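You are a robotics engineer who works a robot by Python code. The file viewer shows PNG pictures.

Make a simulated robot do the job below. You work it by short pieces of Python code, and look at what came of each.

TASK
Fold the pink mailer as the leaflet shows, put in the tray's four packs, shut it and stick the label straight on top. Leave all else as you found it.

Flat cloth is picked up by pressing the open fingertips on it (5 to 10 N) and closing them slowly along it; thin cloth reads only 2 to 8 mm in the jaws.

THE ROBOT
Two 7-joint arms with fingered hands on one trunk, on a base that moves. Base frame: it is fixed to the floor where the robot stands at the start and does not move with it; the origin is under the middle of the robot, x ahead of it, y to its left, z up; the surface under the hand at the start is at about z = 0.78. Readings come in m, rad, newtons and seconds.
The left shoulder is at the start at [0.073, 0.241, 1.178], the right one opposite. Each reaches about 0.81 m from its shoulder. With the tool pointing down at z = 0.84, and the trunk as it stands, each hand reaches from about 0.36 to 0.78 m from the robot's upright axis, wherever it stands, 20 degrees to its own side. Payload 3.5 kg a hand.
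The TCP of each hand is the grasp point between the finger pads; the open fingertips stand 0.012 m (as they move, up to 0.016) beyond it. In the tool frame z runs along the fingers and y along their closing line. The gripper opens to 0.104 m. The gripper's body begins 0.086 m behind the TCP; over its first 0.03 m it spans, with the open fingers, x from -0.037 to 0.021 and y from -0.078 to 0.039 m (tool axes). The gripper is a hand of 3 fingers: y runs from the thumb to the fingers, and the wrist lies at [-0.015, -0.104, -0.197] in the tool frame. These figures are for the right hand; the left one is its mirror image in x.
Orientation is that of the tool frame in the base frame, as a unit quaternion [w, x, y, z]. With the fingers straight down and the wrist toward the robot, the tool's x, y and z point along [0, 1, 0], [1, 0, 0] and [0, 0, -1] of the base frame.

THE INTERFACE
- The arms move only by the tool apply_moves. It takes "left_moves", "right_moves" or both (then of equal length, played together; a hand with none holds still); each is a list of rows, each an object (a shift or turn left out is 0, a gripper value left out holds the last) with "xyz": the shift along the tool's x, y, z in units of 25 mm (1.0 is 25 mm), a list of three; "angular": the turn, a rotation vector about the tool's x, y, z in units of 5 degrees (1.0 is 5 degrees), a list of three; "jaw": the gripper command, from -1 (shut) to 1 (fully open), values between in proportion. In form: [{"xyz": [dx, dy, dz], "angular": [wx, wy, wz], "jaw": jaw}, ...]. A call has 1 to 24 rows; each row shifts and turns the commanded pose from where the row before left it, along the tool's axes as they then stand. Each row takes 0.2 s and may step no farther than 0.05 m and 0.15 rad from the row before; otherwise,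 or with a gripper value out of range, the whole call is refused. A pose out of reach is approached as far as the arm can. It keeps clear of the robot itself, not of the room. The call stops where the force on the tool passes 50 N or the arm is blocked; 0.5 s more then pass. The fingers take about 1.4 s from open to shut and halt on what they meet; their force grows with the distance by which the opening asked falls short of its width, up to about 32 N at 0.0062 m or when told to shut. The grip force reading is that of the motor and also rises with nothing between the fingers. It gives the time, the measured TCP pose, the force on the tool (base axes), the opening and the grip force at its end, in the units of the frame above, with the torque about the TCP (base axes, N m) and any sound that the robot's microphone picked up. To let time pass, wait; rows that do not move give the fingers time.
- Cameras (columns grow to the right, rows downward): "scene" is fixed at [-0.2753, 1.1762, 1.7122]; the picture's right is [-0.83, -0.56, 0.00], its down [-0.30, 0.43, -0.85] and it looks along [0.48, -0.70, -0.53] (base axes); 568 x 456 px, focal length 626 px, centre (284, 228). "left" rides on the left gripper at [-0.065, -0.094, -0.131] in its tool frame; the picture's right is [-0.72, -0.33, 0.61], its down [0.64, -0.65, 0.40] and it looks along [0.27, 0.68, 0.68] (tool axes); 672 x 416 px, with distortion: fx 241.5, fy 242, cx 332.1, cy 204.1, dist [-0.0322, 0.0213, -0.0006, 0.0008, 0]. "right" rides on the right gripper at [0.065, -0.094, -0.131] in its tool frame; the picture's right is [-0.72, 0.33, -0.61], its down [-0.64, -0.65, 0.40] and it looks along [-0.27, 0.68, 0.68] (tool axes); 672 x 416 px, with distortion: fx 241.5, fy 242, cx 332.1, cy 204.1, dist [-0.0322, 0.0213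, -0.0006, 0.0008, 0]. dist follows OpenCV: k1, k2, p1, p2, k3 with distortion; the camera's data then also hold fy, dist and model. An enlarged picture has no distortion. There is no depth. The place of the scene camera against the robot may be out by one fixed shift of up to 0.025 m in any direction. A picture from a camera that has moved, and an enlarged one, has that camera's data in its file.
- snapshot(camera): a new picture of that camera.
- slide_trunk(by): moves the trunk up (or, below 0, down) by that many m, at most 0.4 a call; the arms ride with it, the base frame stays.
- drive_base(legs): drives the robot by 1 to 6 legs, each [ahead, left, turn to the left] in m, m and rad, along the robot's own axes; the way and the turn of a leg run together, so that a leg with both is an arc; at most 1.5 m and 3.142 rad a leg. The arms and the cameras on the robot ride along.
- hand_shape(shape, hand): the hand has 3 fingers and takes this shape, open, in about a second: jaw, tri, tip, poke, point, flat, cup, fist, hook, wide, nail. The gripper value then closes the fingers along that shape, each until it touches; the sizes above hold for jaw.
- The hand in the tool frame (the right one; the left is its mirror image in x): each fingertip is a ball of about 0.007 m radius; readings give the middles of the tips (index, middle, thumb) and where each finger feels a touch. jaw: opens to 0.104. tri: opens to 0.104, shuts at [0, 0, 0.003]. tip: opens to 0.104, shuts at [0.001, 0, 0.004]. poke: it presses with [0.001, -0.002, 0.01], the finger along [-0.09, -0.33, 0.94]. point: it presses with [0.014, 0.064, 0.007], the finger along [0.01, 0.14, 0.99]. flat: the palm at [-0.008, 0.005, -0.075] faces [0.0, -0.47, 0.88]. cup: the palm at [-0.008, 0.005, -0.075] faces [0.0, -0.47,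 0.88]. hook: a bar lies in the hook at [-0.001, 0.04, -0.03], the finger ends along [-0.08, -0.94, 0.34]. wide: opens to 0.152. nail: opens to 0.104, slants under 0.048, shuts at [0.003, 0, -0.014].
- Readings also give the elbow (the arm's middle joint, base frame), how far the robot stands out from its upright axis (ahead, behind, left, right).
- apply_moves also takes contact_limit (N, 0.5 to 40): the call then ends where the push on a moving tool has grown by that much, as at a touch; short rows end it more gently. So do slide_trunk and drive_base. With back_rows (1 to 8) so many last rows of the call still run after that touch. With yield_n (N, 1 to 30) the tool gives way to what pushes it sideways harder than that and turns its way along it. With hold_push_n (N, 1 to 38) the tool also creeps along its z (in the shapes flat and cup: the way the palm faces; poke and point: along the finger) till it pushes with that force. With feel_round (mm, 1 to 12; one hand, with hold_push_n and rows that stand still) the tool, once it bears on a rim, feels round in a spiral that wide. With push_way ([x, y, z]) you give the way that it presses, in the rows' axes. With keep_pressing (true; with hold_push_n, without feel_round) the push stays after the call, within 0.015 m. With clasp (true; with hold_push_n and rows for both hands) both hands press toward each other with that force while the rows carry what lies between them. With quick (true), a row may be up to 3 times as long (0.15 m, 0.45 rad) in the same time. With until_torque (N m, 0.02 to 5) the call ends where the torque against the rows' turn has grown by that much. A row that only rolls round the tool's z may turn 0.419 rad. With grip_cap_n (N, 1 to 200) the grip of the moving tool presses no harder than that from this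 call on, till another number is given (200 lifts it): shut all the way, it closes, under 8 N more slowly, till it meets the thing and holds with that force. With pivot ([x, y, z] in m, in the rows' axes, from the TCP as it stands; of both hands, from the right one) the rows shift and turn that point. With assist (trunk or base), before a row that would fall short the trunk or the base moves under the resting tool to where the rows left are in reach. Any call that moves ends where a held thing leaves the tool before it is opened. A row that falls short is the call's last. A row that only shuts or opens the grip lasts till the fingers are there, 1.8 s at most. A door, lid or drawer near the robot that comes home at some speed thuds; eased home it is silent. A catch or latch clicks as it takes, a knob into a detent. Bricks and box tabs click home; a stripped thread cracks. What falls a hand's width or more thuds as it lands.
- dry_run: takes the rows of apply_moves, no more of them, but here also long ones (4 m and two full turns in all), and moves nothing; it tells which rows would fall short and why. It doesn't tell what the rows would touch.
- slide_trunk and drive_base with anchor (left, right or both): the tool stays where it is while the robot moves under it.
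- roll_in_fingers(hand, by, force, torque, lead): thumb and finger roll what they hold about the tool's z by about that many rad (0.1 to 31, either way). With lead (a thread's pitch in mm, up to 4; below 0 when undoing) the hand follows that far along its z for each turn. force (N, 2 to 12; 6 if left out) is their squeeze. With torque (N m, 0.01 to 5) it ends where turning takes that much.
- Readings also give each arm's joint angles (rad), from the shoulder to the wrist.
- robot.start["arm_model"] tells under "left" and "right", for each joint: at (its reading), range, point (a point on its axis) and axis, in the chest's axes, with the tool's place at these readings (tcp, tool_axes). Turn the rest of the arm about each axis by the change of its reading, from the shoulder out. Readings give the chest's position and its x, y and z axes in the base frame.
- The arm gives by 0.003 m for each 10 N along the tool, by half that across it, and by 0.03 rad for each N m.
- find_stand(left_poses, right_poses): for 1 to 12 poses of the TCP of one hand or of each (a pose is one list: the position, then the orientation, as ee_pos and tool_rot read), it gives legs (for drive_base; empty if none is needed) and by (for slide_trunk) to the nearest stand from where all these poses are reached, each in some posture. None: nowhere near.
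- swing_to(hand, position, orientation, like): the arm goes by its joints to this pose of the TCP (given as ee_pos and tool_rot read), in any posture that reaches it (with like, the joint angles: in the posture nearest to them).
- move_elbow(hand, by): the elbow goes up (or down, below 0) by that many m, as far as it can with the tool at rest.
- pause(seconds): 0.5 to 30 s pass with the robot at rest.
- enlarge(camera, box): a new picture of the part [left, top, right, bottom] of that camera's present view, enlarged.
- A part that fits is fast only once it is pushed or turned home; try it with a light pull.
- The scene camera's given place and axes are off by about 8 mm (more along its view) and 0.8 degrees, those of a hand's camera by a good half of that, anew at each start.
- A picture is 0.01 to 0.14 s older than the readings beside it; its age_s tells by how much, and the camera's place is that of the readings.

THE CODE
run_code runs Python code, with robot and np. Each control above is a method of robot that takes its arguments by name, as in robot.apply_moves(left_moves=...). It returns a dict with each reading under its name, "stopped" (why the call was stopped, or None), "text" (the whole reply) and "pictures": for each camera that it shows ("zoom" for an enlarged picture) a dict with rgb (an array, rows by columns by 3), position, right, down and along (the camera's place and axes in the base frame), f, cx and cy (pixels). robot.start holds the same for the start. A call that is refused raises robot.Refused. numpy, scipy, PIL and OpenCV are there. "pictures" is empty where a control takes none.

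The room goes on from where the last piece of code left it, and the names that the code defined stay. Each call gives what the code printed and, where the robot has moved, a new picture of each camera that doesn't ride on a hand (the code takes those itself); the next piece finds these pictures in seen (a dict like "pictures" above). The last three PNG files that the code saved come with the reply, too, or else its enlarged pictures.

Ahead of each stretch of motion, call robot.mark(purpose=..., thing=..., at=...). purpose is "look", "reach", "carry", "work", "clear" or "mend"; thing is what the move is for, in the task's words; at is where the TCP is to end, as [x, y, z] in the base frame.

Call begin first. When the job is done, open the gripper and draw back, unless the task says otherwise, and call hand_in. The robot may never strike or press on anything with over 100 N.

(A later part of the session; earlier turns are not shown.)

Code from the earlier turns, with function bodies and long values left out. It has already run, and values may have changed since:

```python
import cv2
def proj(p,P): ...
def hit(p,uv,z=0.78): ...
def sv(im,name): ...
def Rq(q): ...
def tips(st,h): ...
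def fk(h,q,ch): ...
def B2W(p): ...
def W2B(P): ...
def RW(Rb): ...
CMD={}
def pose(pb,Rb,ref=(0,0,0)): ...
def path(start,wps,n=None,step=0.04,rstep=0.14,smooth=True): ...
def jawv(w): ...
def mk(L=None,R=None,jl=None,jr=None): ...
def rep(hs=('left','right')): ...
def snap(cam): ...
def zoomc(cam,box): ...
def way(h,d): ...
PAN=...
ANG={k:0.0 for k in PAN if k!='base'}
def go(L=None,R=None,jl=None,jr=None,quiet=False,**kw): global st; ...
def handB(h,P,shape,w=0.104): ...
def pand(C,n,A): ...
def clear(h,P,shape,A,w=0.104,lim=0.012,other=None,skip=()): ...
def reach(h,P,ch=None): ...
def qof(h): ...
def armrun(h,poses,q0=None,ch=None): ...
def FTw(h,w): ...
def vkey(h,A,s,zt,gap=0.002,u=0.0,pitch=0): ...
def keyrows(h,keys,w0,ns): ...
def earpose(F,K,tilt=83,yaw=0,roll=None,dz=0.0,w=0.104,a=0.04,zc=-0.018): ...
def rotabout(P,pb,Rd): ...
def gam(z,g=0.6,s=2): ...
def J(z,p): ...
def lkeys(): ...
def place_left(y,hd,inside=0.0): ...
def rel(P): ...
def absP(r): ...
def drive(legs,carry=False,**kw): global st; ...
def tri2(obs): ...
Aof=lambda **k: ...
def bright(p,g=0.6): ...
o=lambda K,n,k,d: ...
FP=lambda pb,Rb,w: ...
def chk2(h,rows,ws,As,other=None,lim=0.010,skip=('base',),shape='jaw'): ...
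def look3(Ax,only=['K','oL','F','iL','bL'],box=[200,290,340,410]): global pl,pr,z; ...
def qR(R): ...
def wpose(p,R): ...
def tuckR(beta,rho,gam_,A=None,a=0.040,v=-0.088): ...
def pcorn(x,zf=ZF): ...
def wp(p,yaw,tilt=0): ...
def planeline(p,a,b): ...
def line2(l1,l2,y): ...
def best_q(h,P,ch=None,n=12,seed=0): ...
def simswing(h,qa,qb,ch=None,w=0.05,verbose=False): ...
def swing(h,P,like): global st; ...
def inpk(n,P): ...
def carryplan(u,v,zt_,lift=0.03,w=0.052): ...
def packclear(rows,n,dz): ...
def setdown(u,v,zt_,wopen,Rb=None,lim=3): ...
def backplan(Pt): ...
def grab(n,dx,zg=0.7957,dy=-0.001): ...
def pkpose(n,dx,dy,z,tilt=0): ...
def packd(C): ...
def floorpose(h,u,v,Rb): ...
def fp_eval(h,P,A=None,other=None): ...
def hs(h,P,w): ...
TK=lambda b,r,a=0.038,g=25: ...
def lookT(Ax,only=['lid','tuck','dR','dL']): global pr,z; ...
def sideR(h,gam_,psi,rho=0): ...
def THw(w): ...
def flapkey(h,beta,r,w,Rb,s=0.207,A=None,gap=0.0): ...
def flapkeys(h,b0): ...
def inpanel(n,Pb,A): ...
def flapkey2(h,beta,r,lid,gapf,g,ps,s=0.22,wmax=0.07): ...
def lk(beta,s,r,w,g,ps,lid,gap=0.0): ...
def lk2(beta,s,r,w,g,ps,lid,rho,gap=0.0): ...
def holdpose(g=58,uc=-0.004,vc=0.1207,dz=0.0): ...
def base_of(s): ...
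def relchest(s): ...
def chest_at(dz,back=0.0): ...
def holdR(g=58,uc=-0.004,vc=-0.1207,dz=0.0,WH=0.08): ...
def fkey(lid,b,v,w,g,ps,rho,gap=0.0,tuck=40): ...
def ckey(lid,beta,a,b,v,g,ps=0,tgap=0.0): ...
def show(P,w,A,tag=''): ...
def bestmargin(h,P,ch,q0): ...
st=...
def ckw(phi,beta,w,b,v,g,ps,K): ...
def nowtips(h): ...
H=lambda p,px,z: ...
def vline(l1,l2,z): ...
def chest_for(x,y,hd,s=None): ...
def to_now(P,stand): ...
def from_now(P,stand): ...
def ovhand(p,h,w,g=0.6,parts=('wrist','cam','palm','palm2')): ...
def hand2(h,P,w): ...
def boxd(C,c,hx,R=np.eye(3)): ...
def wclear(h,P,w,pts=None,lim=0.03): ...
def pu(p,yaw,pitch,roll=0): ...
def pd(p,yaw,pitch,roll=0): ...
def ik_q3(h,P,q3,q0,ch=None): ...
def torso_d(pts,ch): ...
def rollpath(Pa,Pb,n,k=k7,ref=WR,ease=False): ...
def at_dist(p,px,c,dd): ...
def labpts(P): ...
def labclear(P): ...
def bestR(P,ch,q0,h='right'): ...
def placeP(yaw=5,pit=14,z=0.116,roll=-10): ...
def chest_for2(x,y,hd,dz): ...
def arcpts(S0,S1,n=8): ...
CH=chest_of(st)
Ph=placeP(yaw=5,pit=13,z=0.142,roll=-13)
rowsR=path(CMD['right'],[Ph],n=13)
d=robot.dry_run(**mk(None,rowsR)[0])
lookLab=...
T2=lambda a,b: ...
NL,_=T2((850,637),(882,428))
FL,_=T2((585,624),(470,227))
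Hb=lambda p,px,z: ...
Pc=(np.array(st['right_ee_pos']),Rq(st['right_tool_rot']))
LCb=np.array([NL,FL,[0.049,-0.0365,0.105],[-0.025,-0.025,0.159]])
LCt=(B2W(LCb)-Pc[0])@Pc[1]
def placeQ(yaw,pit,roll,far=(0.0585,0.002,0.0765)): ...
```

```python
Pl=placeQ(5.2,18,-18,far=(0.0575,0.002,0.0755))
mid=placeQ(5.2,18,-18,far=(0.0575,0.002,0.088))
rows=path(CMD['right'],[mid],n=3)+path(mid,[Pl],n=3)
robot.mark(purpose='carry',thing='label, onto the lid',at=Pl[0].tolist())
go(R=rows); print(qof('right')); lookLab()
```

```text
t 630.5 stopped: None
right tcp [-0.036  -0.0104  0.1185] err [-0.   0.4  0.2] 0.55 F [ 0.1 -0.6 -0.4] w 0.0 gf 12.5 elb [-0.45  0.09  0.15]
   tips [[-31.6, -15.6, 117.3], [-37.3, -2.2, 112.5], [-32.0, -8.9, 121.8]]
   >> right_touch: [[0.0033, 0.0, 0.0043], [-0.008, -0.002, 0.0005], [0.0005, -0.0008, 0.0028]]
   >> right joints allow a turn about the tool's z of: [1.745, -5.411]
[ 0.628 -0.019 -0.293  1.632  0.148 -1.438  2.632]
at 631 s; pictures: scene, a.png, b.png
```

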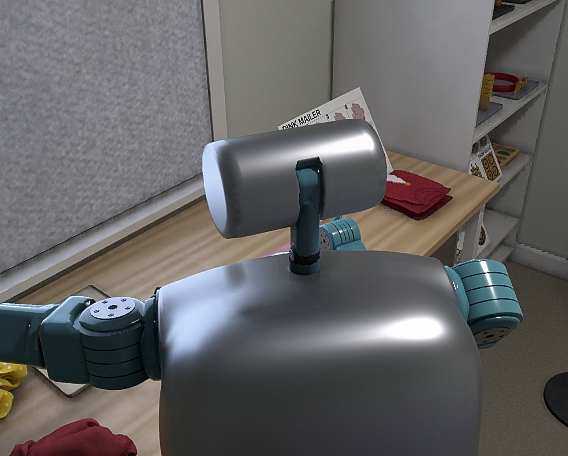

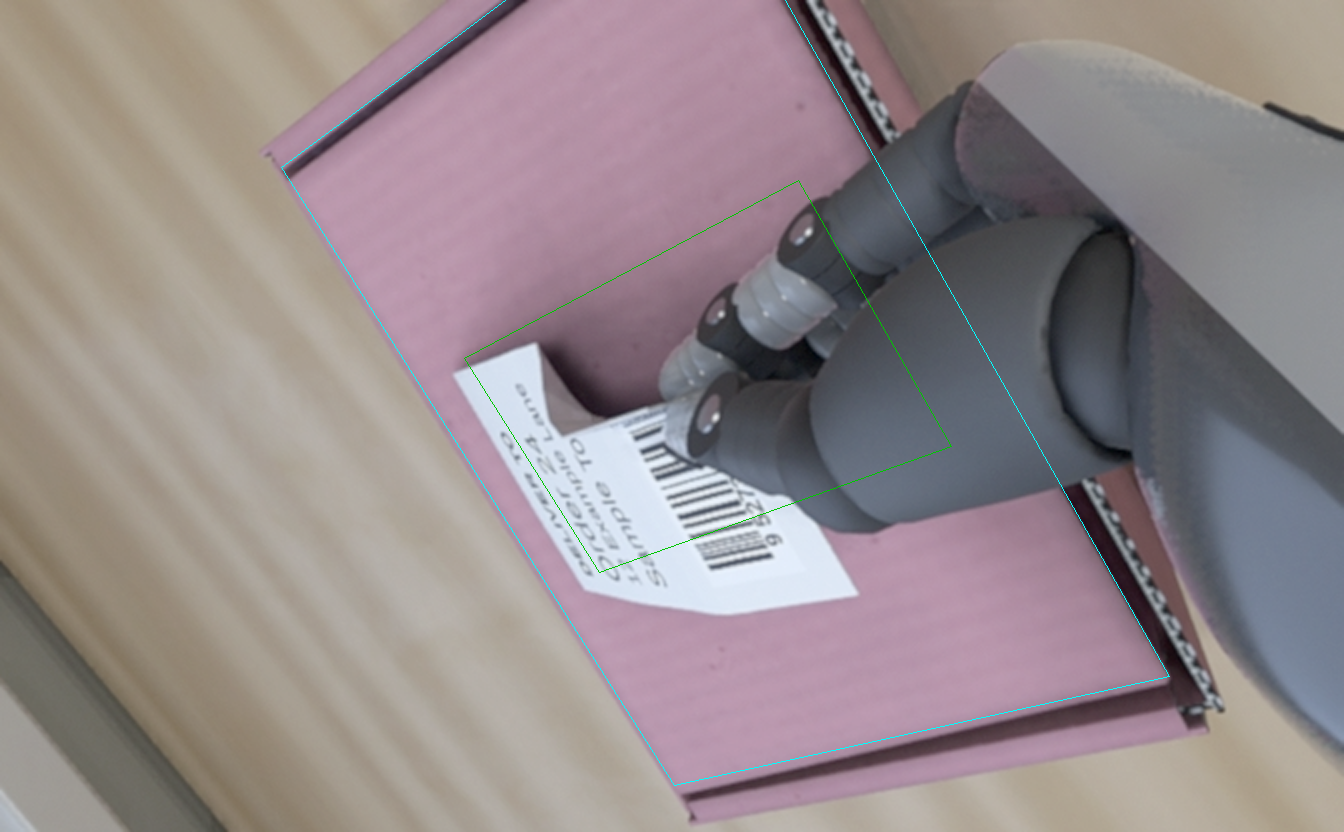

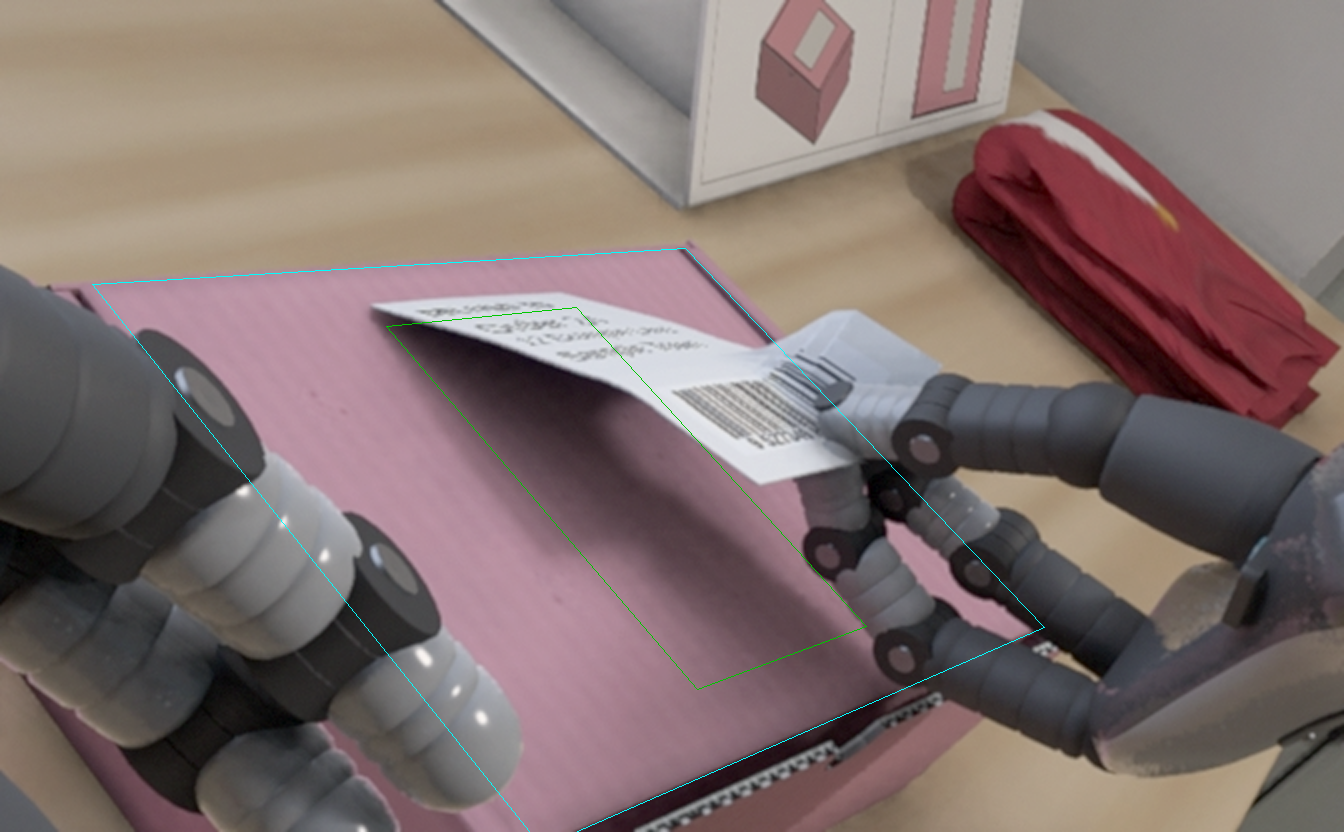

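```python
FL,e1_=T2((585,590),(371,305)); FR,e2_=T2((454,374),(560,293)); NL,e3_=T2((858,594),(762,484))
print(FL,FR,NL,e1_,e2_,e3_,'far edge',np.degrees(np.arctan2(FR[0]-FL[0],FL[1]-FR[1])),'left edge',np.degrees(np.arctan2(FL[1]-NL[1],FL[0]-NL[0])))
print('lid',Hb(ZR_,(289,178),0.077),Hb(ZR_,(684,793),0.077),Hb(ZR_,(1170,682),0.073))
ANG.update(K=91,lid=90.3)
HR=hand2('right',CMD['right'],0.0); HRb=(W2B(HR[0]),HR[1],HR[2])
LP=np.concatenate([np.linspace(a,b,8) for a,b in ((FL,NL),(FL,FR),(FR,np.array([-0.015,-0.025,0.135])),((FL+FR)/2,np.array([-0.032,-0.009,0.115])))])
TIPM=(0.011,0.007,0.004)
def lpress(u,v,z,g=30,ps=14,rho=8): return pose((u,v,z),sideR('left',g,ps,rho),TIPM)
for g,ps,rho in ((24,14,0),(30,14,0),(30,14,-8),(36,16,-5),(30,22,-5),(42,18,-5)):
    P=lpress(0.043,0.002,0.0765+0.007,g,ps,rho); C,r,N=handB('left',P,'jaw',0.0)
    low={k:round(float((C[N==k,2]-r[N==k]).min()-0.0765)*1000,1) for k in ('index','middle','thumb','palm2')}
    dl=min((np.linalg.norm(C[N=='thumb'][:,None]-LP[None],axis=-1)-r[N=='thumb'][:,None]).min(),1)
    far=lpress(0.043,-0.026,0.0835,g,ps,rho); near=lpress(-0.045,0.028,0.0835,g,ps,rho)
    print(g,ps,rho,low,'thumb-label',round(dl,3),clear('left',P,'jaw',ANG,w=0,lim=-0.002,other=HRb),[(reach('left',X),bestmargin('left',X,CH,np.array([0.8,0,-0.85,1.1,2.5,0.7,-0.7]))[0]) for X in (P,far,near)])
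```

```text
[0.0634 0.0402 0.0791] [ 0.0635 -0.0355  0.0774] [-0.0407  0.0389  0.1204] [0.4, 0.4] [0.2, 0.2] [0.0, 0.0] far edge 0.07568790777422824 left edge 0.715472063181258
lid [ 0.0778 -0.1093  0.077 ] [0.0765 0.1164 0.077 ] [-0.0762  0.1153  0.073 ]
24 14 0 {'index': 15.5, 'middle': 0.0, 'thumb': 9.7, 'palm2': 26.5} thumb-label -0.005 [] [(0.527, 0.33), (0.549, 0.25), (0.475, 0.39)]
30 14 0 {'index': 14.7, 'middle': 0.0, 'thumb': 9.2, 'palm2': 35.4} thumb-label -0.005 [] [(0.526, 0.27), (0.549, 0.2), (0.473, 0.33)]
30 14 -8 {'index': 14.6, 'middle': 0.0, 'thumb': 11.2, 'palm2': 33.2} thumb-label -0.002 [] [(0.523, 0.16), (0.546, 0.15), (0.468, 0.23)]
36 16 -5 {'index': 13.7, 'middle': 0.0, 'thumb': 10.0, 'palm2': 42.5} thumb-label -0.002 [] [(0.529, 0.17), (0.552, 0.11), (0.475, 0.25)]
30 22 -5 {'index': 14.7, 'middle': 0.0, 'thumb': 10.5, 'palm2': 34.1} thumb-label -0.002 [] [(0.533, 0.21), (0.556, 0.14), (0.482, 0.28)]
42 18 -5 {'index': 12.6, 'middle': 0.0, 'thumb': 9.3, 'palm2': 50.3} thumb-label -0.002 [] [(0.538, 0.12), (0.561, 0.05), (0.483, 0.19)]
at 631 s; pictures: none, as the robot has not moved
```

```python
OL=(24,14,0)
PLh=lpress(0.040,0.075,0.135,*OL)
m,qb,e=bestmargin('left',PLh,CH,np.array([0.8,0,-0.85,1.3,2.5,0.7,-0.7])); print(m,qb,e)
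qa=qof('left'); ok_=True
for t in np.linspace(0,1,11):
    p,R,pts=fk('left',qa+(qb-qa)*t,CH); C,r,N=handB('left',(p,R),'jaw',0.05)
    db=min((pand(C,n,ANG)-r).min() for n in PAN); dl=(np.linalg.norm(C[:,None]-LP[None],axis=-1)-r[:,None]).min(); dr=(np.linalg.norm(C[:,None]-HRb[0][None],axis=-1)-r[:,None]-HRb[1][None]).min()
    print(round(t,1),np.round(W2B(p),3),'box',round(db,3),'label',round(dl,3),'R',round(dr,3),'elbow',np.round(W2B(pts[3]),2),torso_d(pts,CH)); ok_&=min(db,dl,dr)>0.02
rr=armrun('left',path(PLh,[lpress(0.043,0.002,0.10,*OL),lpress(0.043,0.002,0.083,*OL)],n=6),q0=qb); print([round(r['m'],2) for r in rr])
if ok_:
    robot.mark(purpose='reach',thing='label, to press its far end',at=lpress(0.043,0.002,0.083,*OL)[0].tolist())
    swing('left',PLh,qb); lookLab()
```

```text
0.17 [ 0.58  0.04 -0.62  1.61  2.69  0.91 -1.09] 0.0
0.0 [-0.134  0.267  0.185] box 0.156 label 0.222 R 0.201 elbow [-0.08  0.73  0.37] 0.102
0.1 [-0.124  0.23   0.19 ] box 0.133 label 0.187 R 0.165 elbow [-0.06  0.7   0.35] 0.11
0.2 [-0.117  0.19   0.201] box 0.124 label 0.155 R 0.128 elbow [-0.05  0.67  0.33] 0.121
0.3 [-0.11   0.152  0.217] box 0.132 label 0.134 R 0.098 elbow [-0.05  0.64  0.31] 0.129
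0.4 [-0.101  0.117  0.234] box 0.147 label 0.126 R 0.073 elbow [-0.06  0.61  0.28] 0.122
0.5 [-0.086  0.088  0.25 ] box 0.158 label 0.129 R 0.05 elbow [-0.07  0.58  0.25] 0.106
0.6 [-0.066  0.067  0.259] box 0.166 label 0.134 R 0.045 elbow [-0.09  0.55  0.22] 0.089
0.7 [-0.039  0.055  0.258] box 0.165 label 0.123 R 0.057 elbow [-0.11  0.53  0.2 ] 0.071
0.8 [-0.01   0.052  0.241] box 0.15 label 0.105 R 0.075 elbow [-0.14  0.51  0.18] 0.051
0.9 [0.016 0.057 0.206] box 0.115 label 0.077 R 0.068 elbow [-0.17  0.49  0.16] 0.031
1.0 [0.032 0.07  0.151] box 0.056 label 0.041 R 0.063 elbow [-0.21  0.48  0.14] 0.011
[np.float64(0.21), np.float64(0.25), np.float64(0.29), np.float64(0.29), np.float64(0.25), np.float64(0.24)]
t 633.5 stopped: None
left tcp [0.0333 0.0728 0.1477] err [-0.4  0.   0.8] 0.25 F [-0.3  0.4 -0.3] w 0.0507 gf 0.0 elb [-0.15  0.5   0.17]
   tips [[65.3, 74.6, 151.5], [64.4, 81.4, 135.6], [1.5, 62.0, 146.4]]
   >> right_touch: [[0.0027, -0.0009, 0.0039], [-0.0098, -0.0021, 0.0009], [-0.0001, -0.0006, 0.003]]
[ 0.752  0.222 -0.908  1.602  2.761  1.023 -0.794]
at 634 s; pictures: scene, a.png, b.png
```

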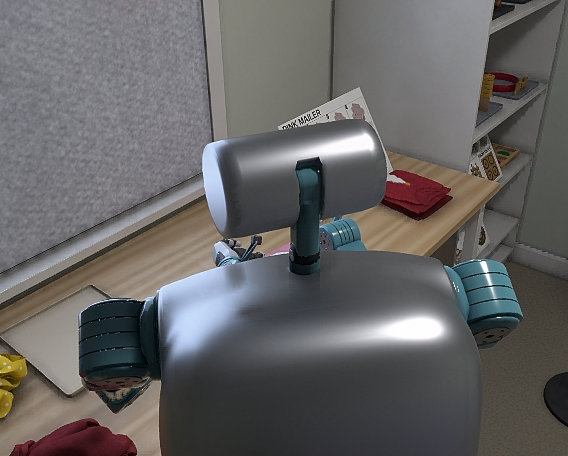

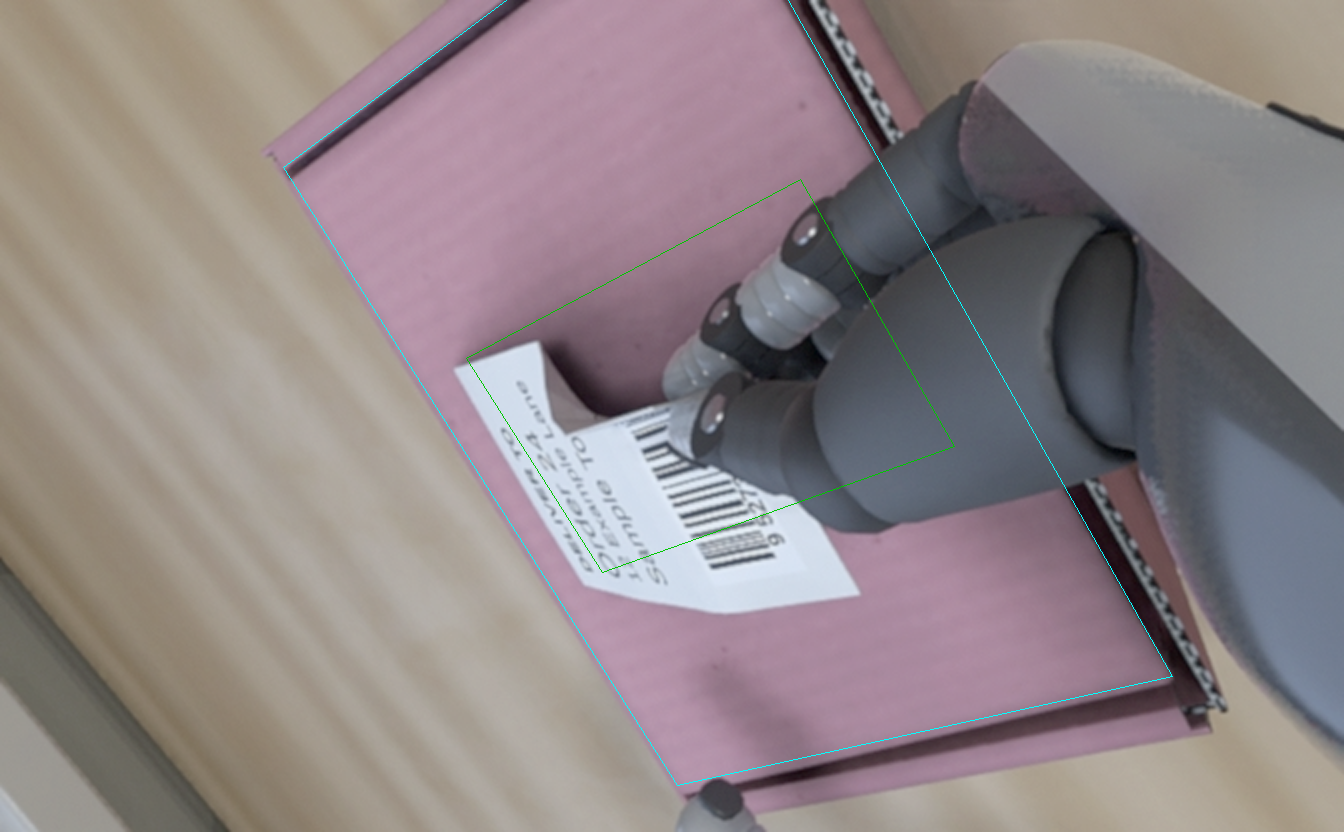

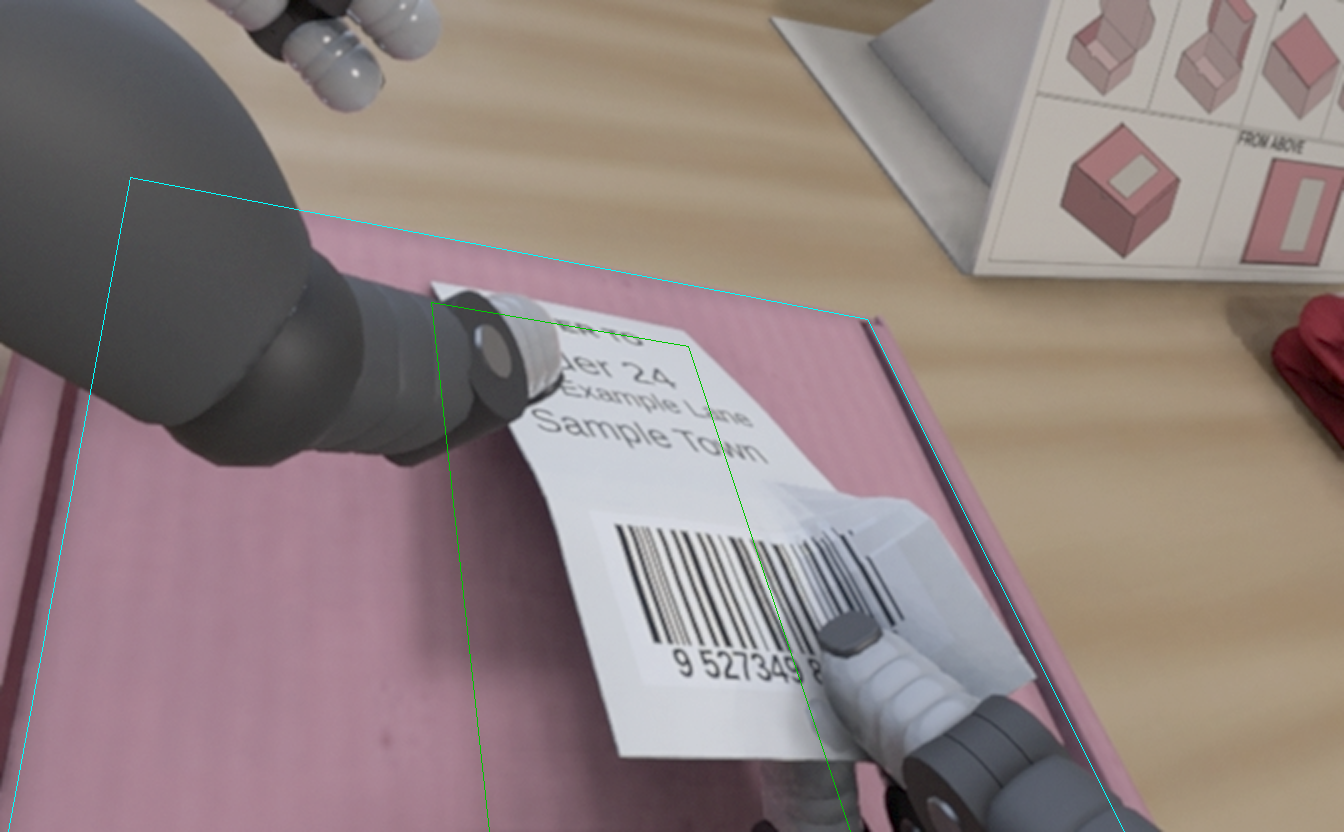

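```python
rowsL=path(CMD['left'],[lpress(0.046,0.02,0.112,*OL),lpress(0.046,0.003,0.099,*OL)],n=6)+[lpress(0.046,0.003,0.092,*OL),lpress(0.046,0.003,0.087,*OL)]
Rb_=(CMD['right'][0]+RW(np.array([-0.005,0.0005,-0.001])),CMD['right'][1])
d=robot.dry_run(**mk(rowsL,None)[0]); print(d['text'][:30])
robot.mark(purpose='work',thing='label, pressed onto the lid',at=lpress(0.046,0.003,0.083,*OL)[0].tolist())
go(L=rowsL,R=path(CMD['right'],[Rb_],n=3),jl=[jawv(0.036),jawv(0.022),jawv(0.008),-1],grip_cap_n=12)
if not st['stopped']:
    go(L=[CMD['left']]*5,hold_push_n=5,keep_pressing=True,push_way=way('left',(0,0,-1)))
print(qof('left')); lookLab()
```

```text
every row is in reach
left fin
t 635.6 stopped: None
left tcp [0.039  0.0009 0.0986] err [-0.5  0.4 -0.1] 0.25 F [ 0.8  0.3 -0.3] w 0.0 gf 12.2 elb [-0.17  0.43  0.19]
   tips [[43.8, -3.7, 102.6], [40.8, 3.3, 86.8], [35.8, -2.2, 97.5]]
right tcp [-0.041  -0.0106  0.117 ] err [-0.  -0.3 -0.3] 0.55 F [ 0.2 -0.5 -0.1] w 0.0 gf 11.5 elb [-0.45  0.08  0.15]
   tips [[-36.6, -15.8, 115.8], [-41.4, 0.3, 110.4], [-37.0, -9.1, 120.3]]
   >> right_touch: [[0.0031, 0.0002, 0.0043], [-0.0098, -0.0021, 0.0007], [-0.0002, -0.0018, 0.0024]]
   >> left joints allow a turn about the tool's z of: [1.745, -0.873]
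   >> right joints allow a turn about the tool's z of: [1.571, -5.411]
t 636.8 stopped: None
left tcp [ 0.0387 -0.0003  0.0941] err [-0.7 -0.8 -4.6] 0.06 F [0.6 0.8 3.5] w 0.0 gf 11.6 elb [-0.18  0.42  0.19]
   tips [[44.6, -5.8, 98.3], [38.5, 2.4, 83.1], [35.6, -3.4, 93.0]]
   >> left_mean force: [-0.13, 0.03, 1.58]
   >> left_still pressing with: 5
   >> left_touch: [-, [0.011, -0.0025, 0.0069], -]
   >> right_mean force: [0.45, -0.13, -0.87]
   >> right_touch: [[0.0026, -0.0001, 0.004], [-0.0093, -0.0023, 0.0018], [-0.0005, -0.0011, 0.0033]]
   >> left joints allow a turn about the tool's z of: [1.571, -0.873]
[ 0.841 -0.035 -0.929  1.073  2.559  0.796 -0.597]
at 637 s; pictures: scene, a.png, b.png
```

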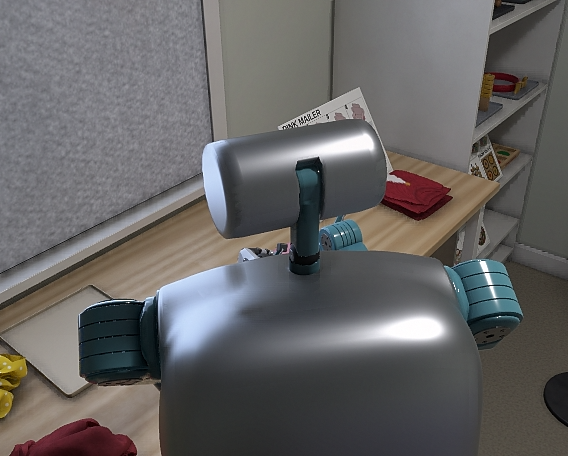

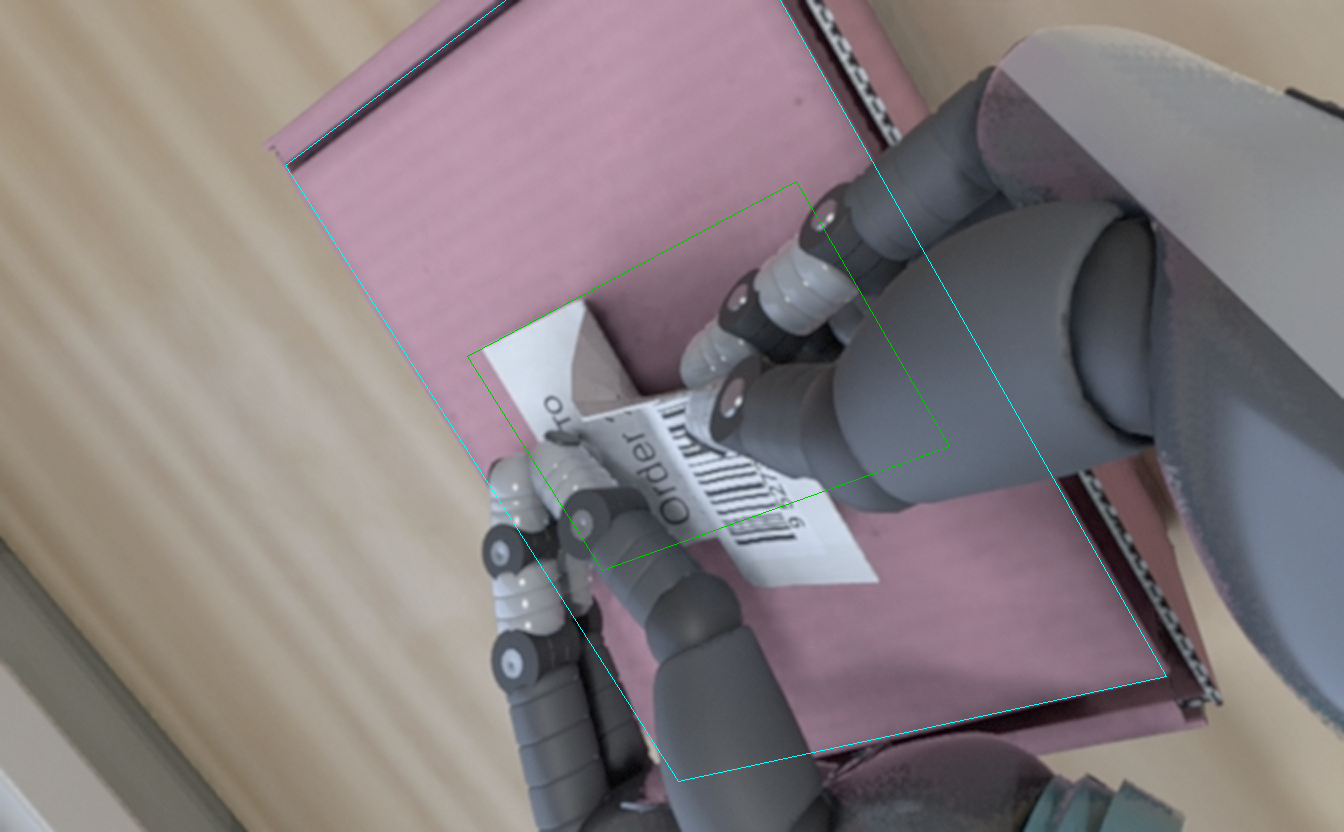

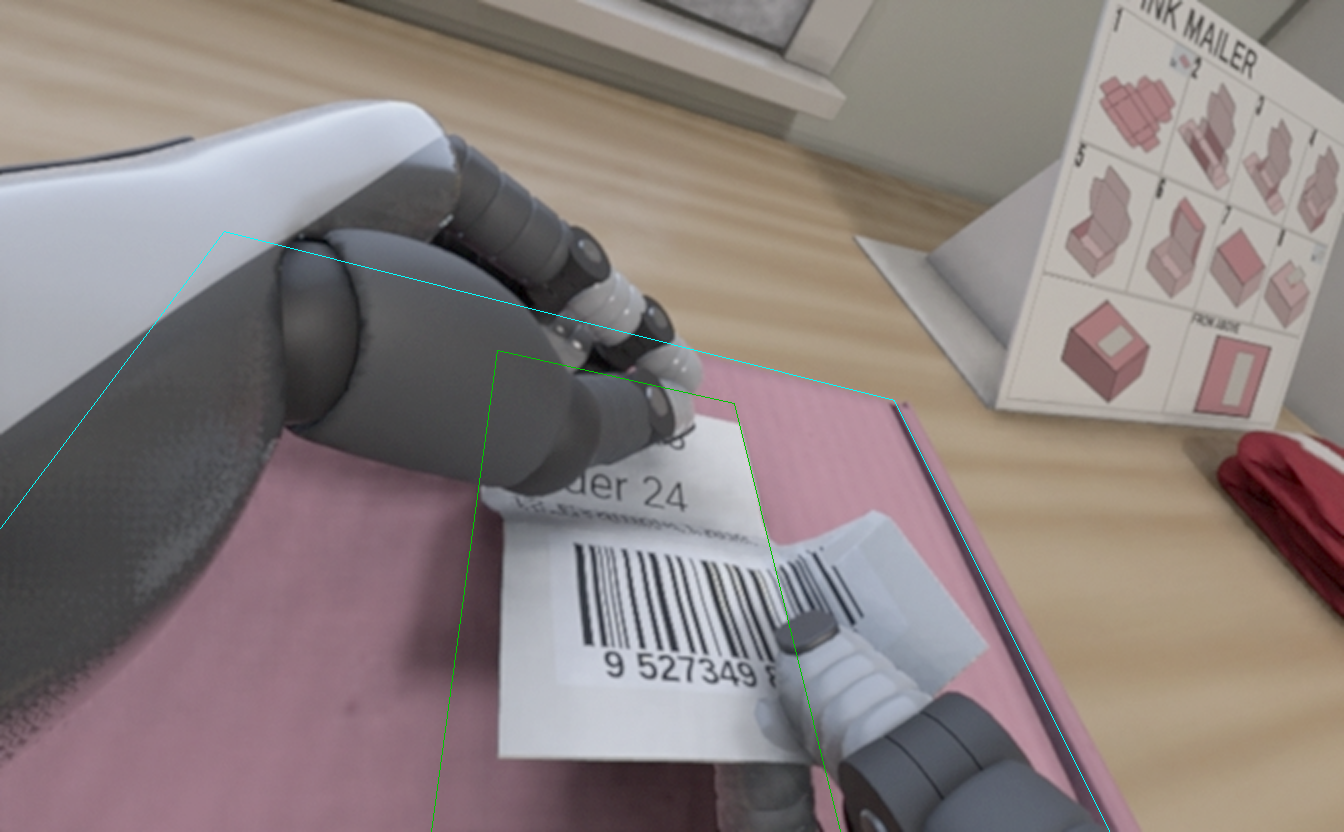

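```python
R0_=CMD['right']; mv=lambda d_:(R0_[0]+RW(np.array(d_)),R0_[1])
rows=[mv((0,0,0.001)),mv((0,0,0.003)),mv((-0.006,0,0.004)),mv((-0.018,-0.002,0.005)),mv((-0.032,-0.008,0.006)),mv((-0.044,-0.018,0.008))]
print([clear('right',P,'jaw',ANG,w=0.018,lim=0.012)[:1] for P in rows],[round(r['m'],2) for r in armrun('right',rows)])
robot.mark(purpose='clear',thing='label',at=rows[-1][0].tolist())
go(R=rows,jr=[jawv(0.018)]); rep(('left',)); lookLab()
```

```text
[[(5, 'middle', 'F')], [(7, 'middle', 'F')], [(9, 'middle', 'F')], [], [], []] [np.float64(0.35), np.float64(0.35), np.float64(0.35), np.float64(0.36), np.float64(0.37), np.float64(0.39)]
t 640.8 stopped: None
right tcp [-0.0832 -0.0281  0.1244] err [ 1.8  0.2 -0.9] 0.27 F [-0.8  0.2 -0.6] w 0.0177 gf 0.0 elb [-0.48  0.07  0.14]
   tips [[-82.0, -38.8, 108.8], [-85.7, -22.5, 105.4], [-75.8, -22.7, 138.9]]
   >> left_still pressing with: 5
   >> left_touch: [-, [0.0122, -0.0028, 0.0061], -]
   >> right_touch: [[0.0068, 0.0118, 0.0063], -, -]
   >> right joints allow a turn about the tool's z of: [1.396, -5.236]
t 640.8 stopped: None
left tcp [ 0.0379 -0.0003  0.0928] err [-0.6 -0.4  0.9] 0.21 F [-1.2  0.1  4.5] w 0.0 gf 12.2 elb [-0.18  0.43  0.19]
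   tips [[43.8, -5.8, 97.1], [37.2, 2.3, 82.0], [34.8, -3.4, 91.7]]
   >> left_still pressing with: 5
   >> left_touch: [-, [0.0122, -0.0028, 0.0061], -]
   >> right_touch: [[0.0068, 0.0118, 0.0063], -, -]
   >> right joints allow a turn about the tool's z of: [1.396, -5.236]
at 641 s; pictures: scene, a.png, b.png
```

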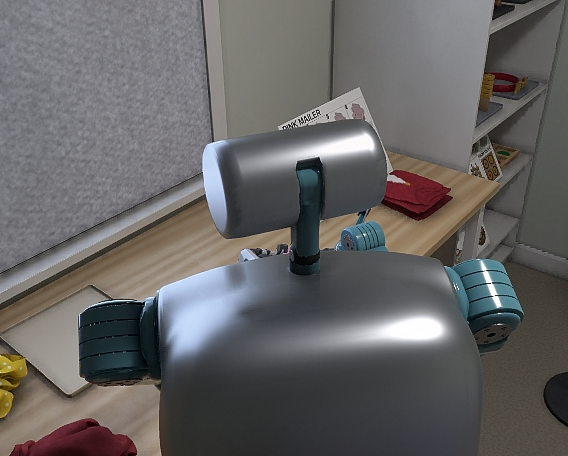

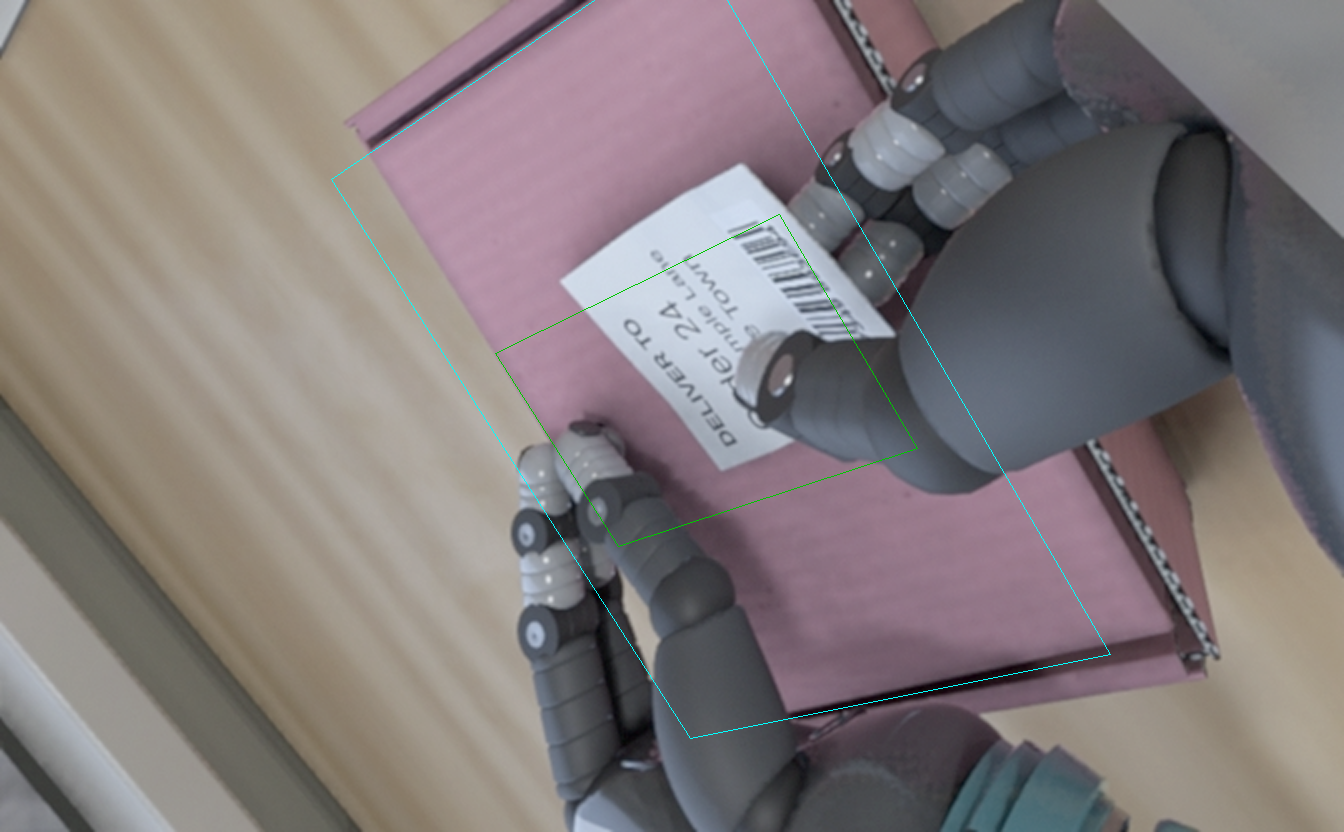

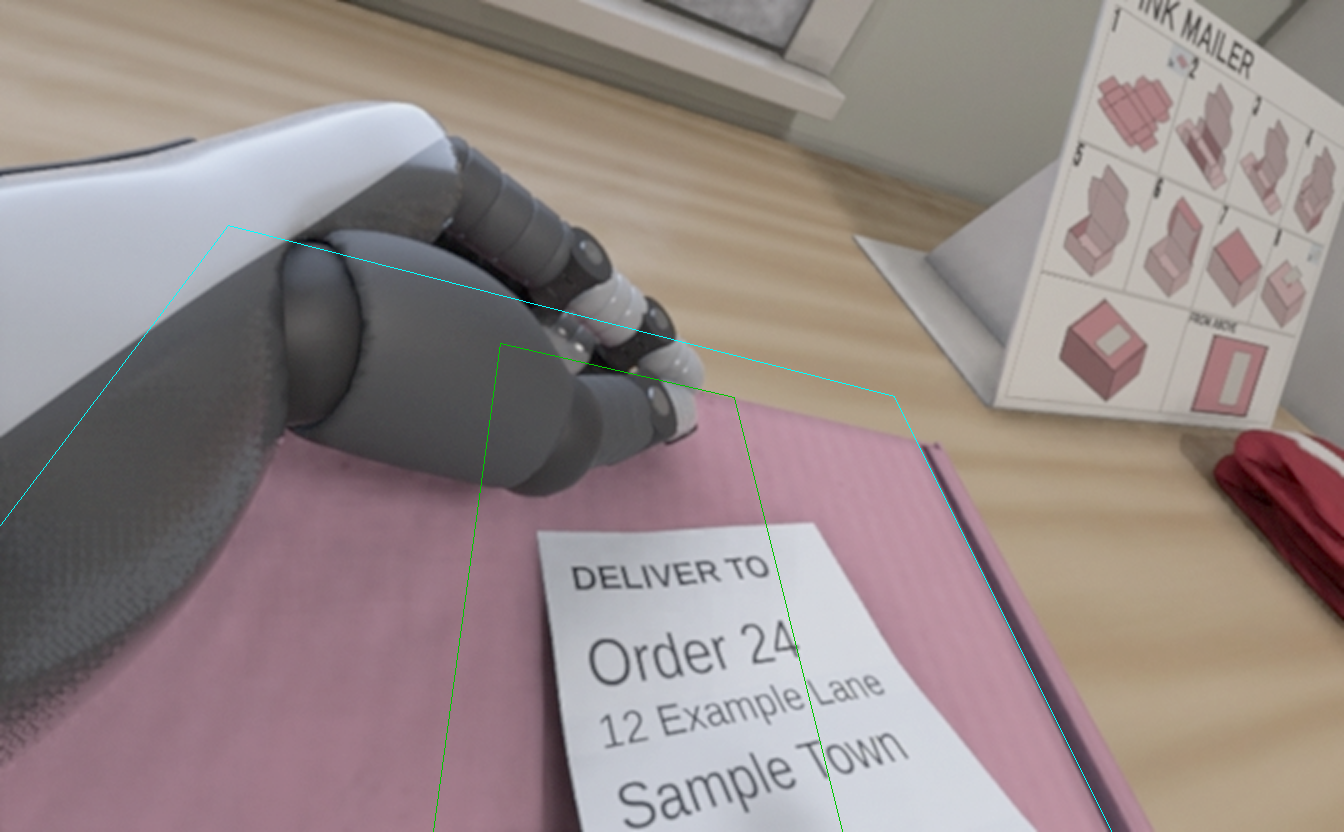

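```python
print(st['text'][:900])
Za_=zoomc('right',[250,180,400,330]); sv(gam(Za_,0.7,2),'a.png')
uv=proj(snap('left'),B2W(np.array([-0.05,-0.015,0.095]))); print(uv)
Zb_=zoomc('left',[int(uv[0]-110),max(0,int(uv[1]-110)),int(uv[0]+130),416]); sv(gam(Zb_,0.7,2),'b.png')
pl=snap('left'); sv(gam(pl,0.7,2),'c.png')
```

```text
time: 640.8
left_ee_pos: [0.4493, 0.1665, 0.8728]
left_tool_rot: [0.384, 0.595, 0.59, -0.387]
left_ft_force: [-1.1, 0.4, 4.5]
left_still pressing with: 5
left_moment: [-0.01, 0.02, 0.01]
left_gripper_width: 0.0
left_finger_force: 12.2
left_shape: jaw
left_fingertips: [[-0.0066, 0.0044, 0.0044], [0.011, -0.0001, 0.0019], [0.0001, -0.0038, 0.0025]]
left_touch: [-, [0.0122, -0.0028, 0.0061], -]
left_joint angles: [0.84, -0.037, -0.929, 1.07, 2.552, 0.791, -0.59]
left_elbow: [0.3479, 0.6322, 0.9668]
right_ee_pos: [0.3251, 0.1695, 0.9044]
right_tool_rot: [-0.305, 0.614, -0.526, 0.503]
right_ft_force: [-0.7, 0.4, -0.6]
right_moment: [0.0, 0.0, -0.01]
right_gripper_width: 0.0177
right_finger_force: 0.0
right_shape: jaw
right_fingertips: [[0.0056, 0.0174, 0.005], [-0.0113, 0.016, 0.0039], [0.0006, -0.0169, 0.003]]
right_touch: [[0.0068, 0.0118, 0.0063], -, -]
right_joint angles: [0.538, 0.073, -
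[385.8439 414.3103]
at 641 s; pictures: a.png, b.png, c.png
```

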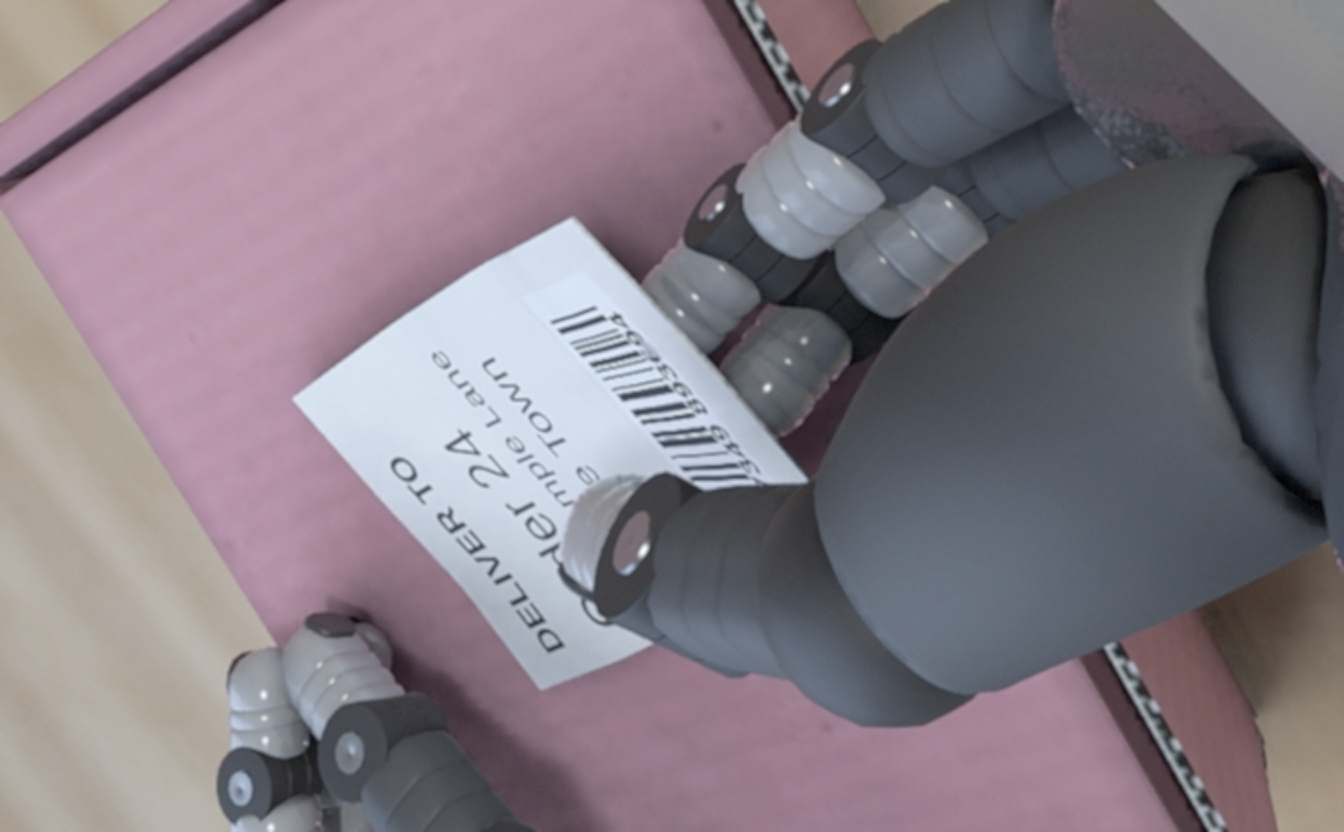

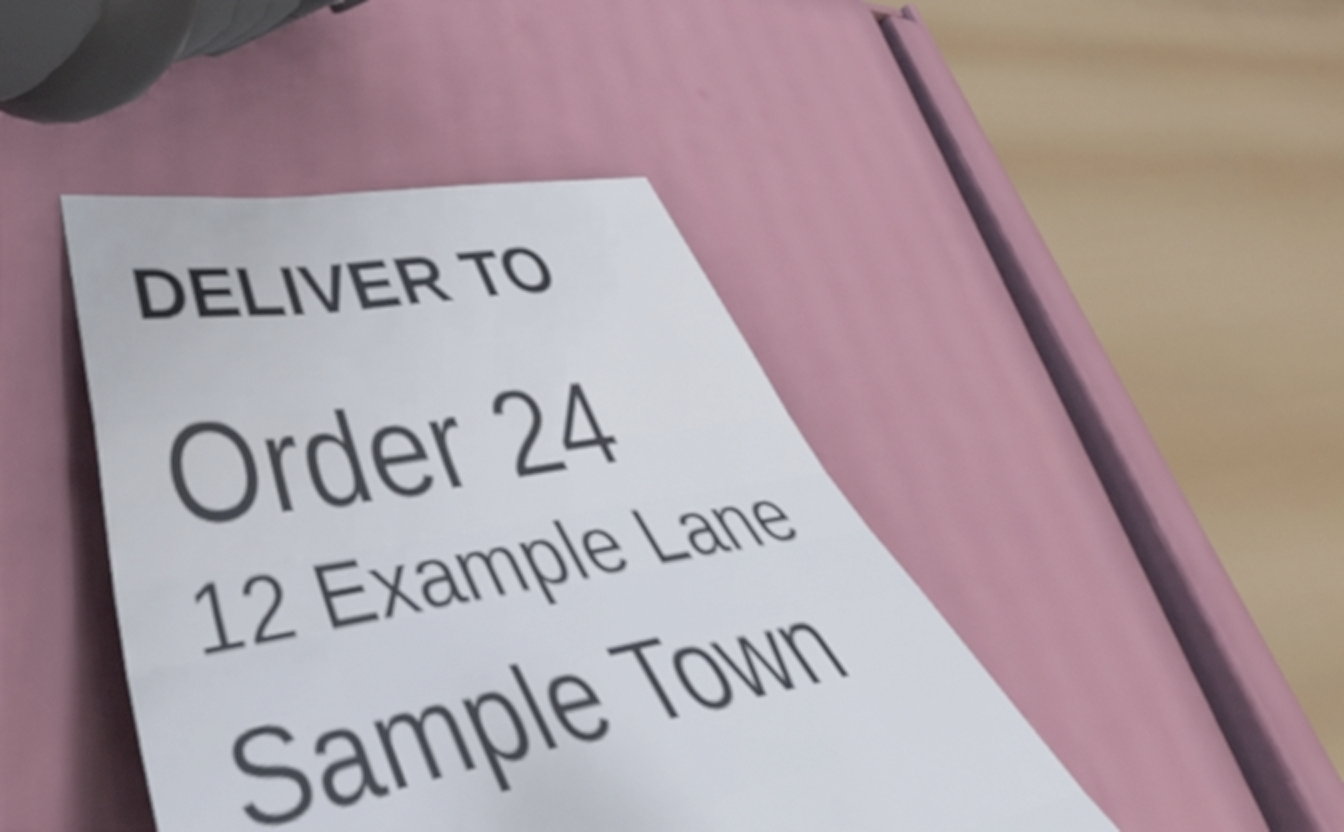

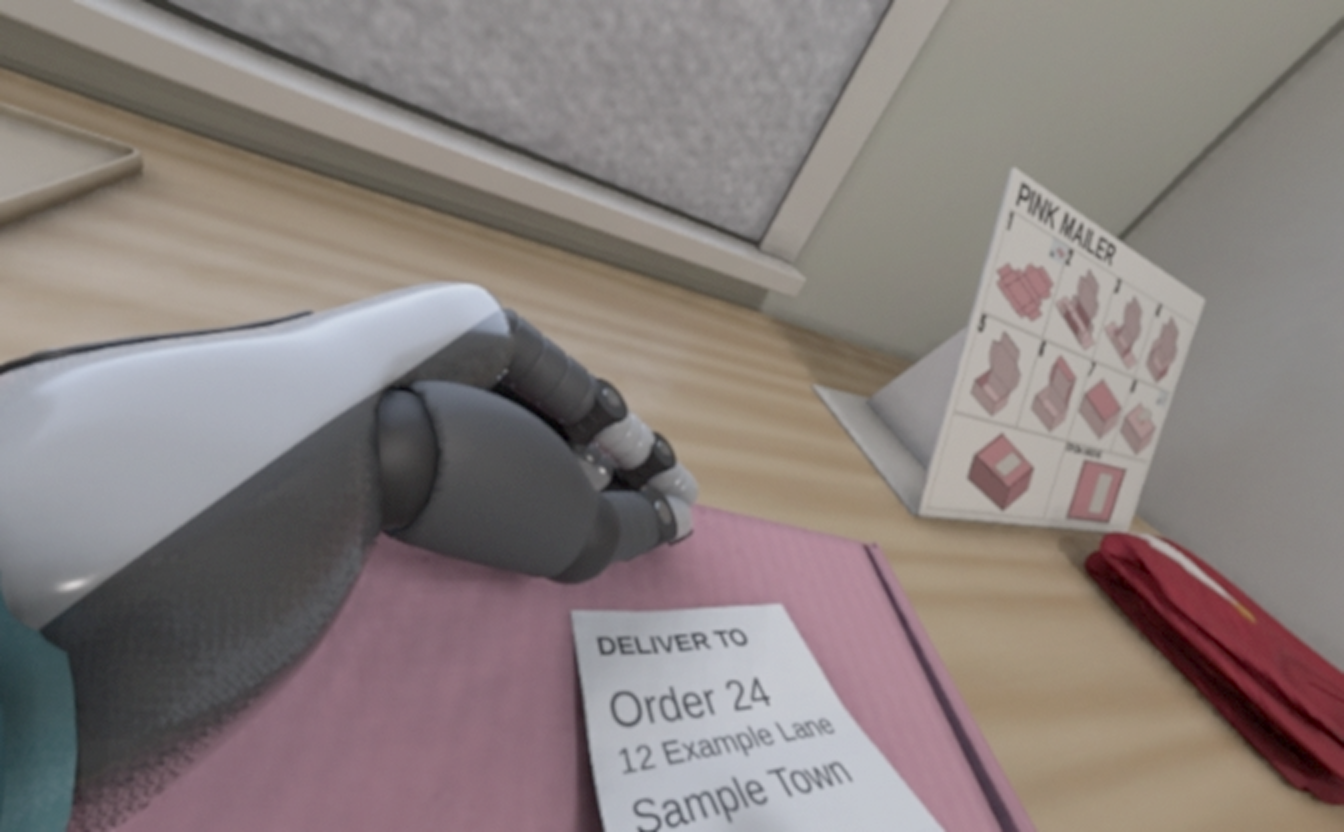

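```python
wall=[(0.0805,-0.1245,(344,123)),(-0.0805,0.1245,(1207,676))]
for a,b,px in wall: print((a,b),Hb(ZR_,px,0.0753))
print('lid',Hb(ZR_,(370,149),0.077),Hb(ZR_,(1172,634),0.073),Hb(ZR_,(786,713),0.076),'L cam',Hb(ZL_,(919,447),0.077),Hb(ZL_,(938,442),0.0753),Hb(ZL_,(705,397),0.077))
FL,e1_=T2((722,470),(538,531)); FR,e2_=T2((560,281),(813,523)); print(FL,FR,e1_,e2_,np.degrees(np.arctan2(FR[0]-FL[0],FL[1]-FR[1])))
print('NR',[np.round(W2B(np.array(x)),4) for x in at_dist(ZR_,(743,164),B2W(FR),0.1145)])
for z_ in (0.11,0.115,0.12): print(z_,Hb(ZR_,(743,164),z_),Hb(ZR_,(895,337),z_))
print('touch',W2B(np.array(st['right_ee_pos'])+Rq(st['right_tool_rot'])@np.array(st['right_touch'][0])))
```

```text
(0.0805, -0.1245) [ 0.0615 -0.1256  0.0753]
(-0.0805, 0.1245) [-0.0991  0.1234  0.0753]
lid [ 0.056 -0.114  0.077] [-0.0955  0.1113  0.073 ] [0.0348 0.111  0.076 ] L cam [ 0.0543 -0.1121  0.077 ] [ 0.0607 -0.1262  0.0753] [ 0.055  -0.0264  0.077 ]
[0.0038 0.0245 0.0764] [ 0.0143 -0.0499  0.0806] [0.1, 0.1] [0.2, 0.2] 8.033045790559363
NR [array([-0.0896, -0.0602,  0.129 ]), array([ 0.0086, -0.0444, -0.034 ])]
0.11 [-0.0778 -0.0583  0.11  ] [-0.0886 -0.0086  0.11  ]
0.115 [-0.0808 -0.0588  0.115 ] [-0.0913 -0.0106  0.115 ]
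0.12 [-0.0838 -0.0593  0.12  ] [-0.094  -0.0126  0.12  ]
touch [-0.0791 -0.0379  0.1138]
at 641 s; pictures: none, as the robot has not moved
```

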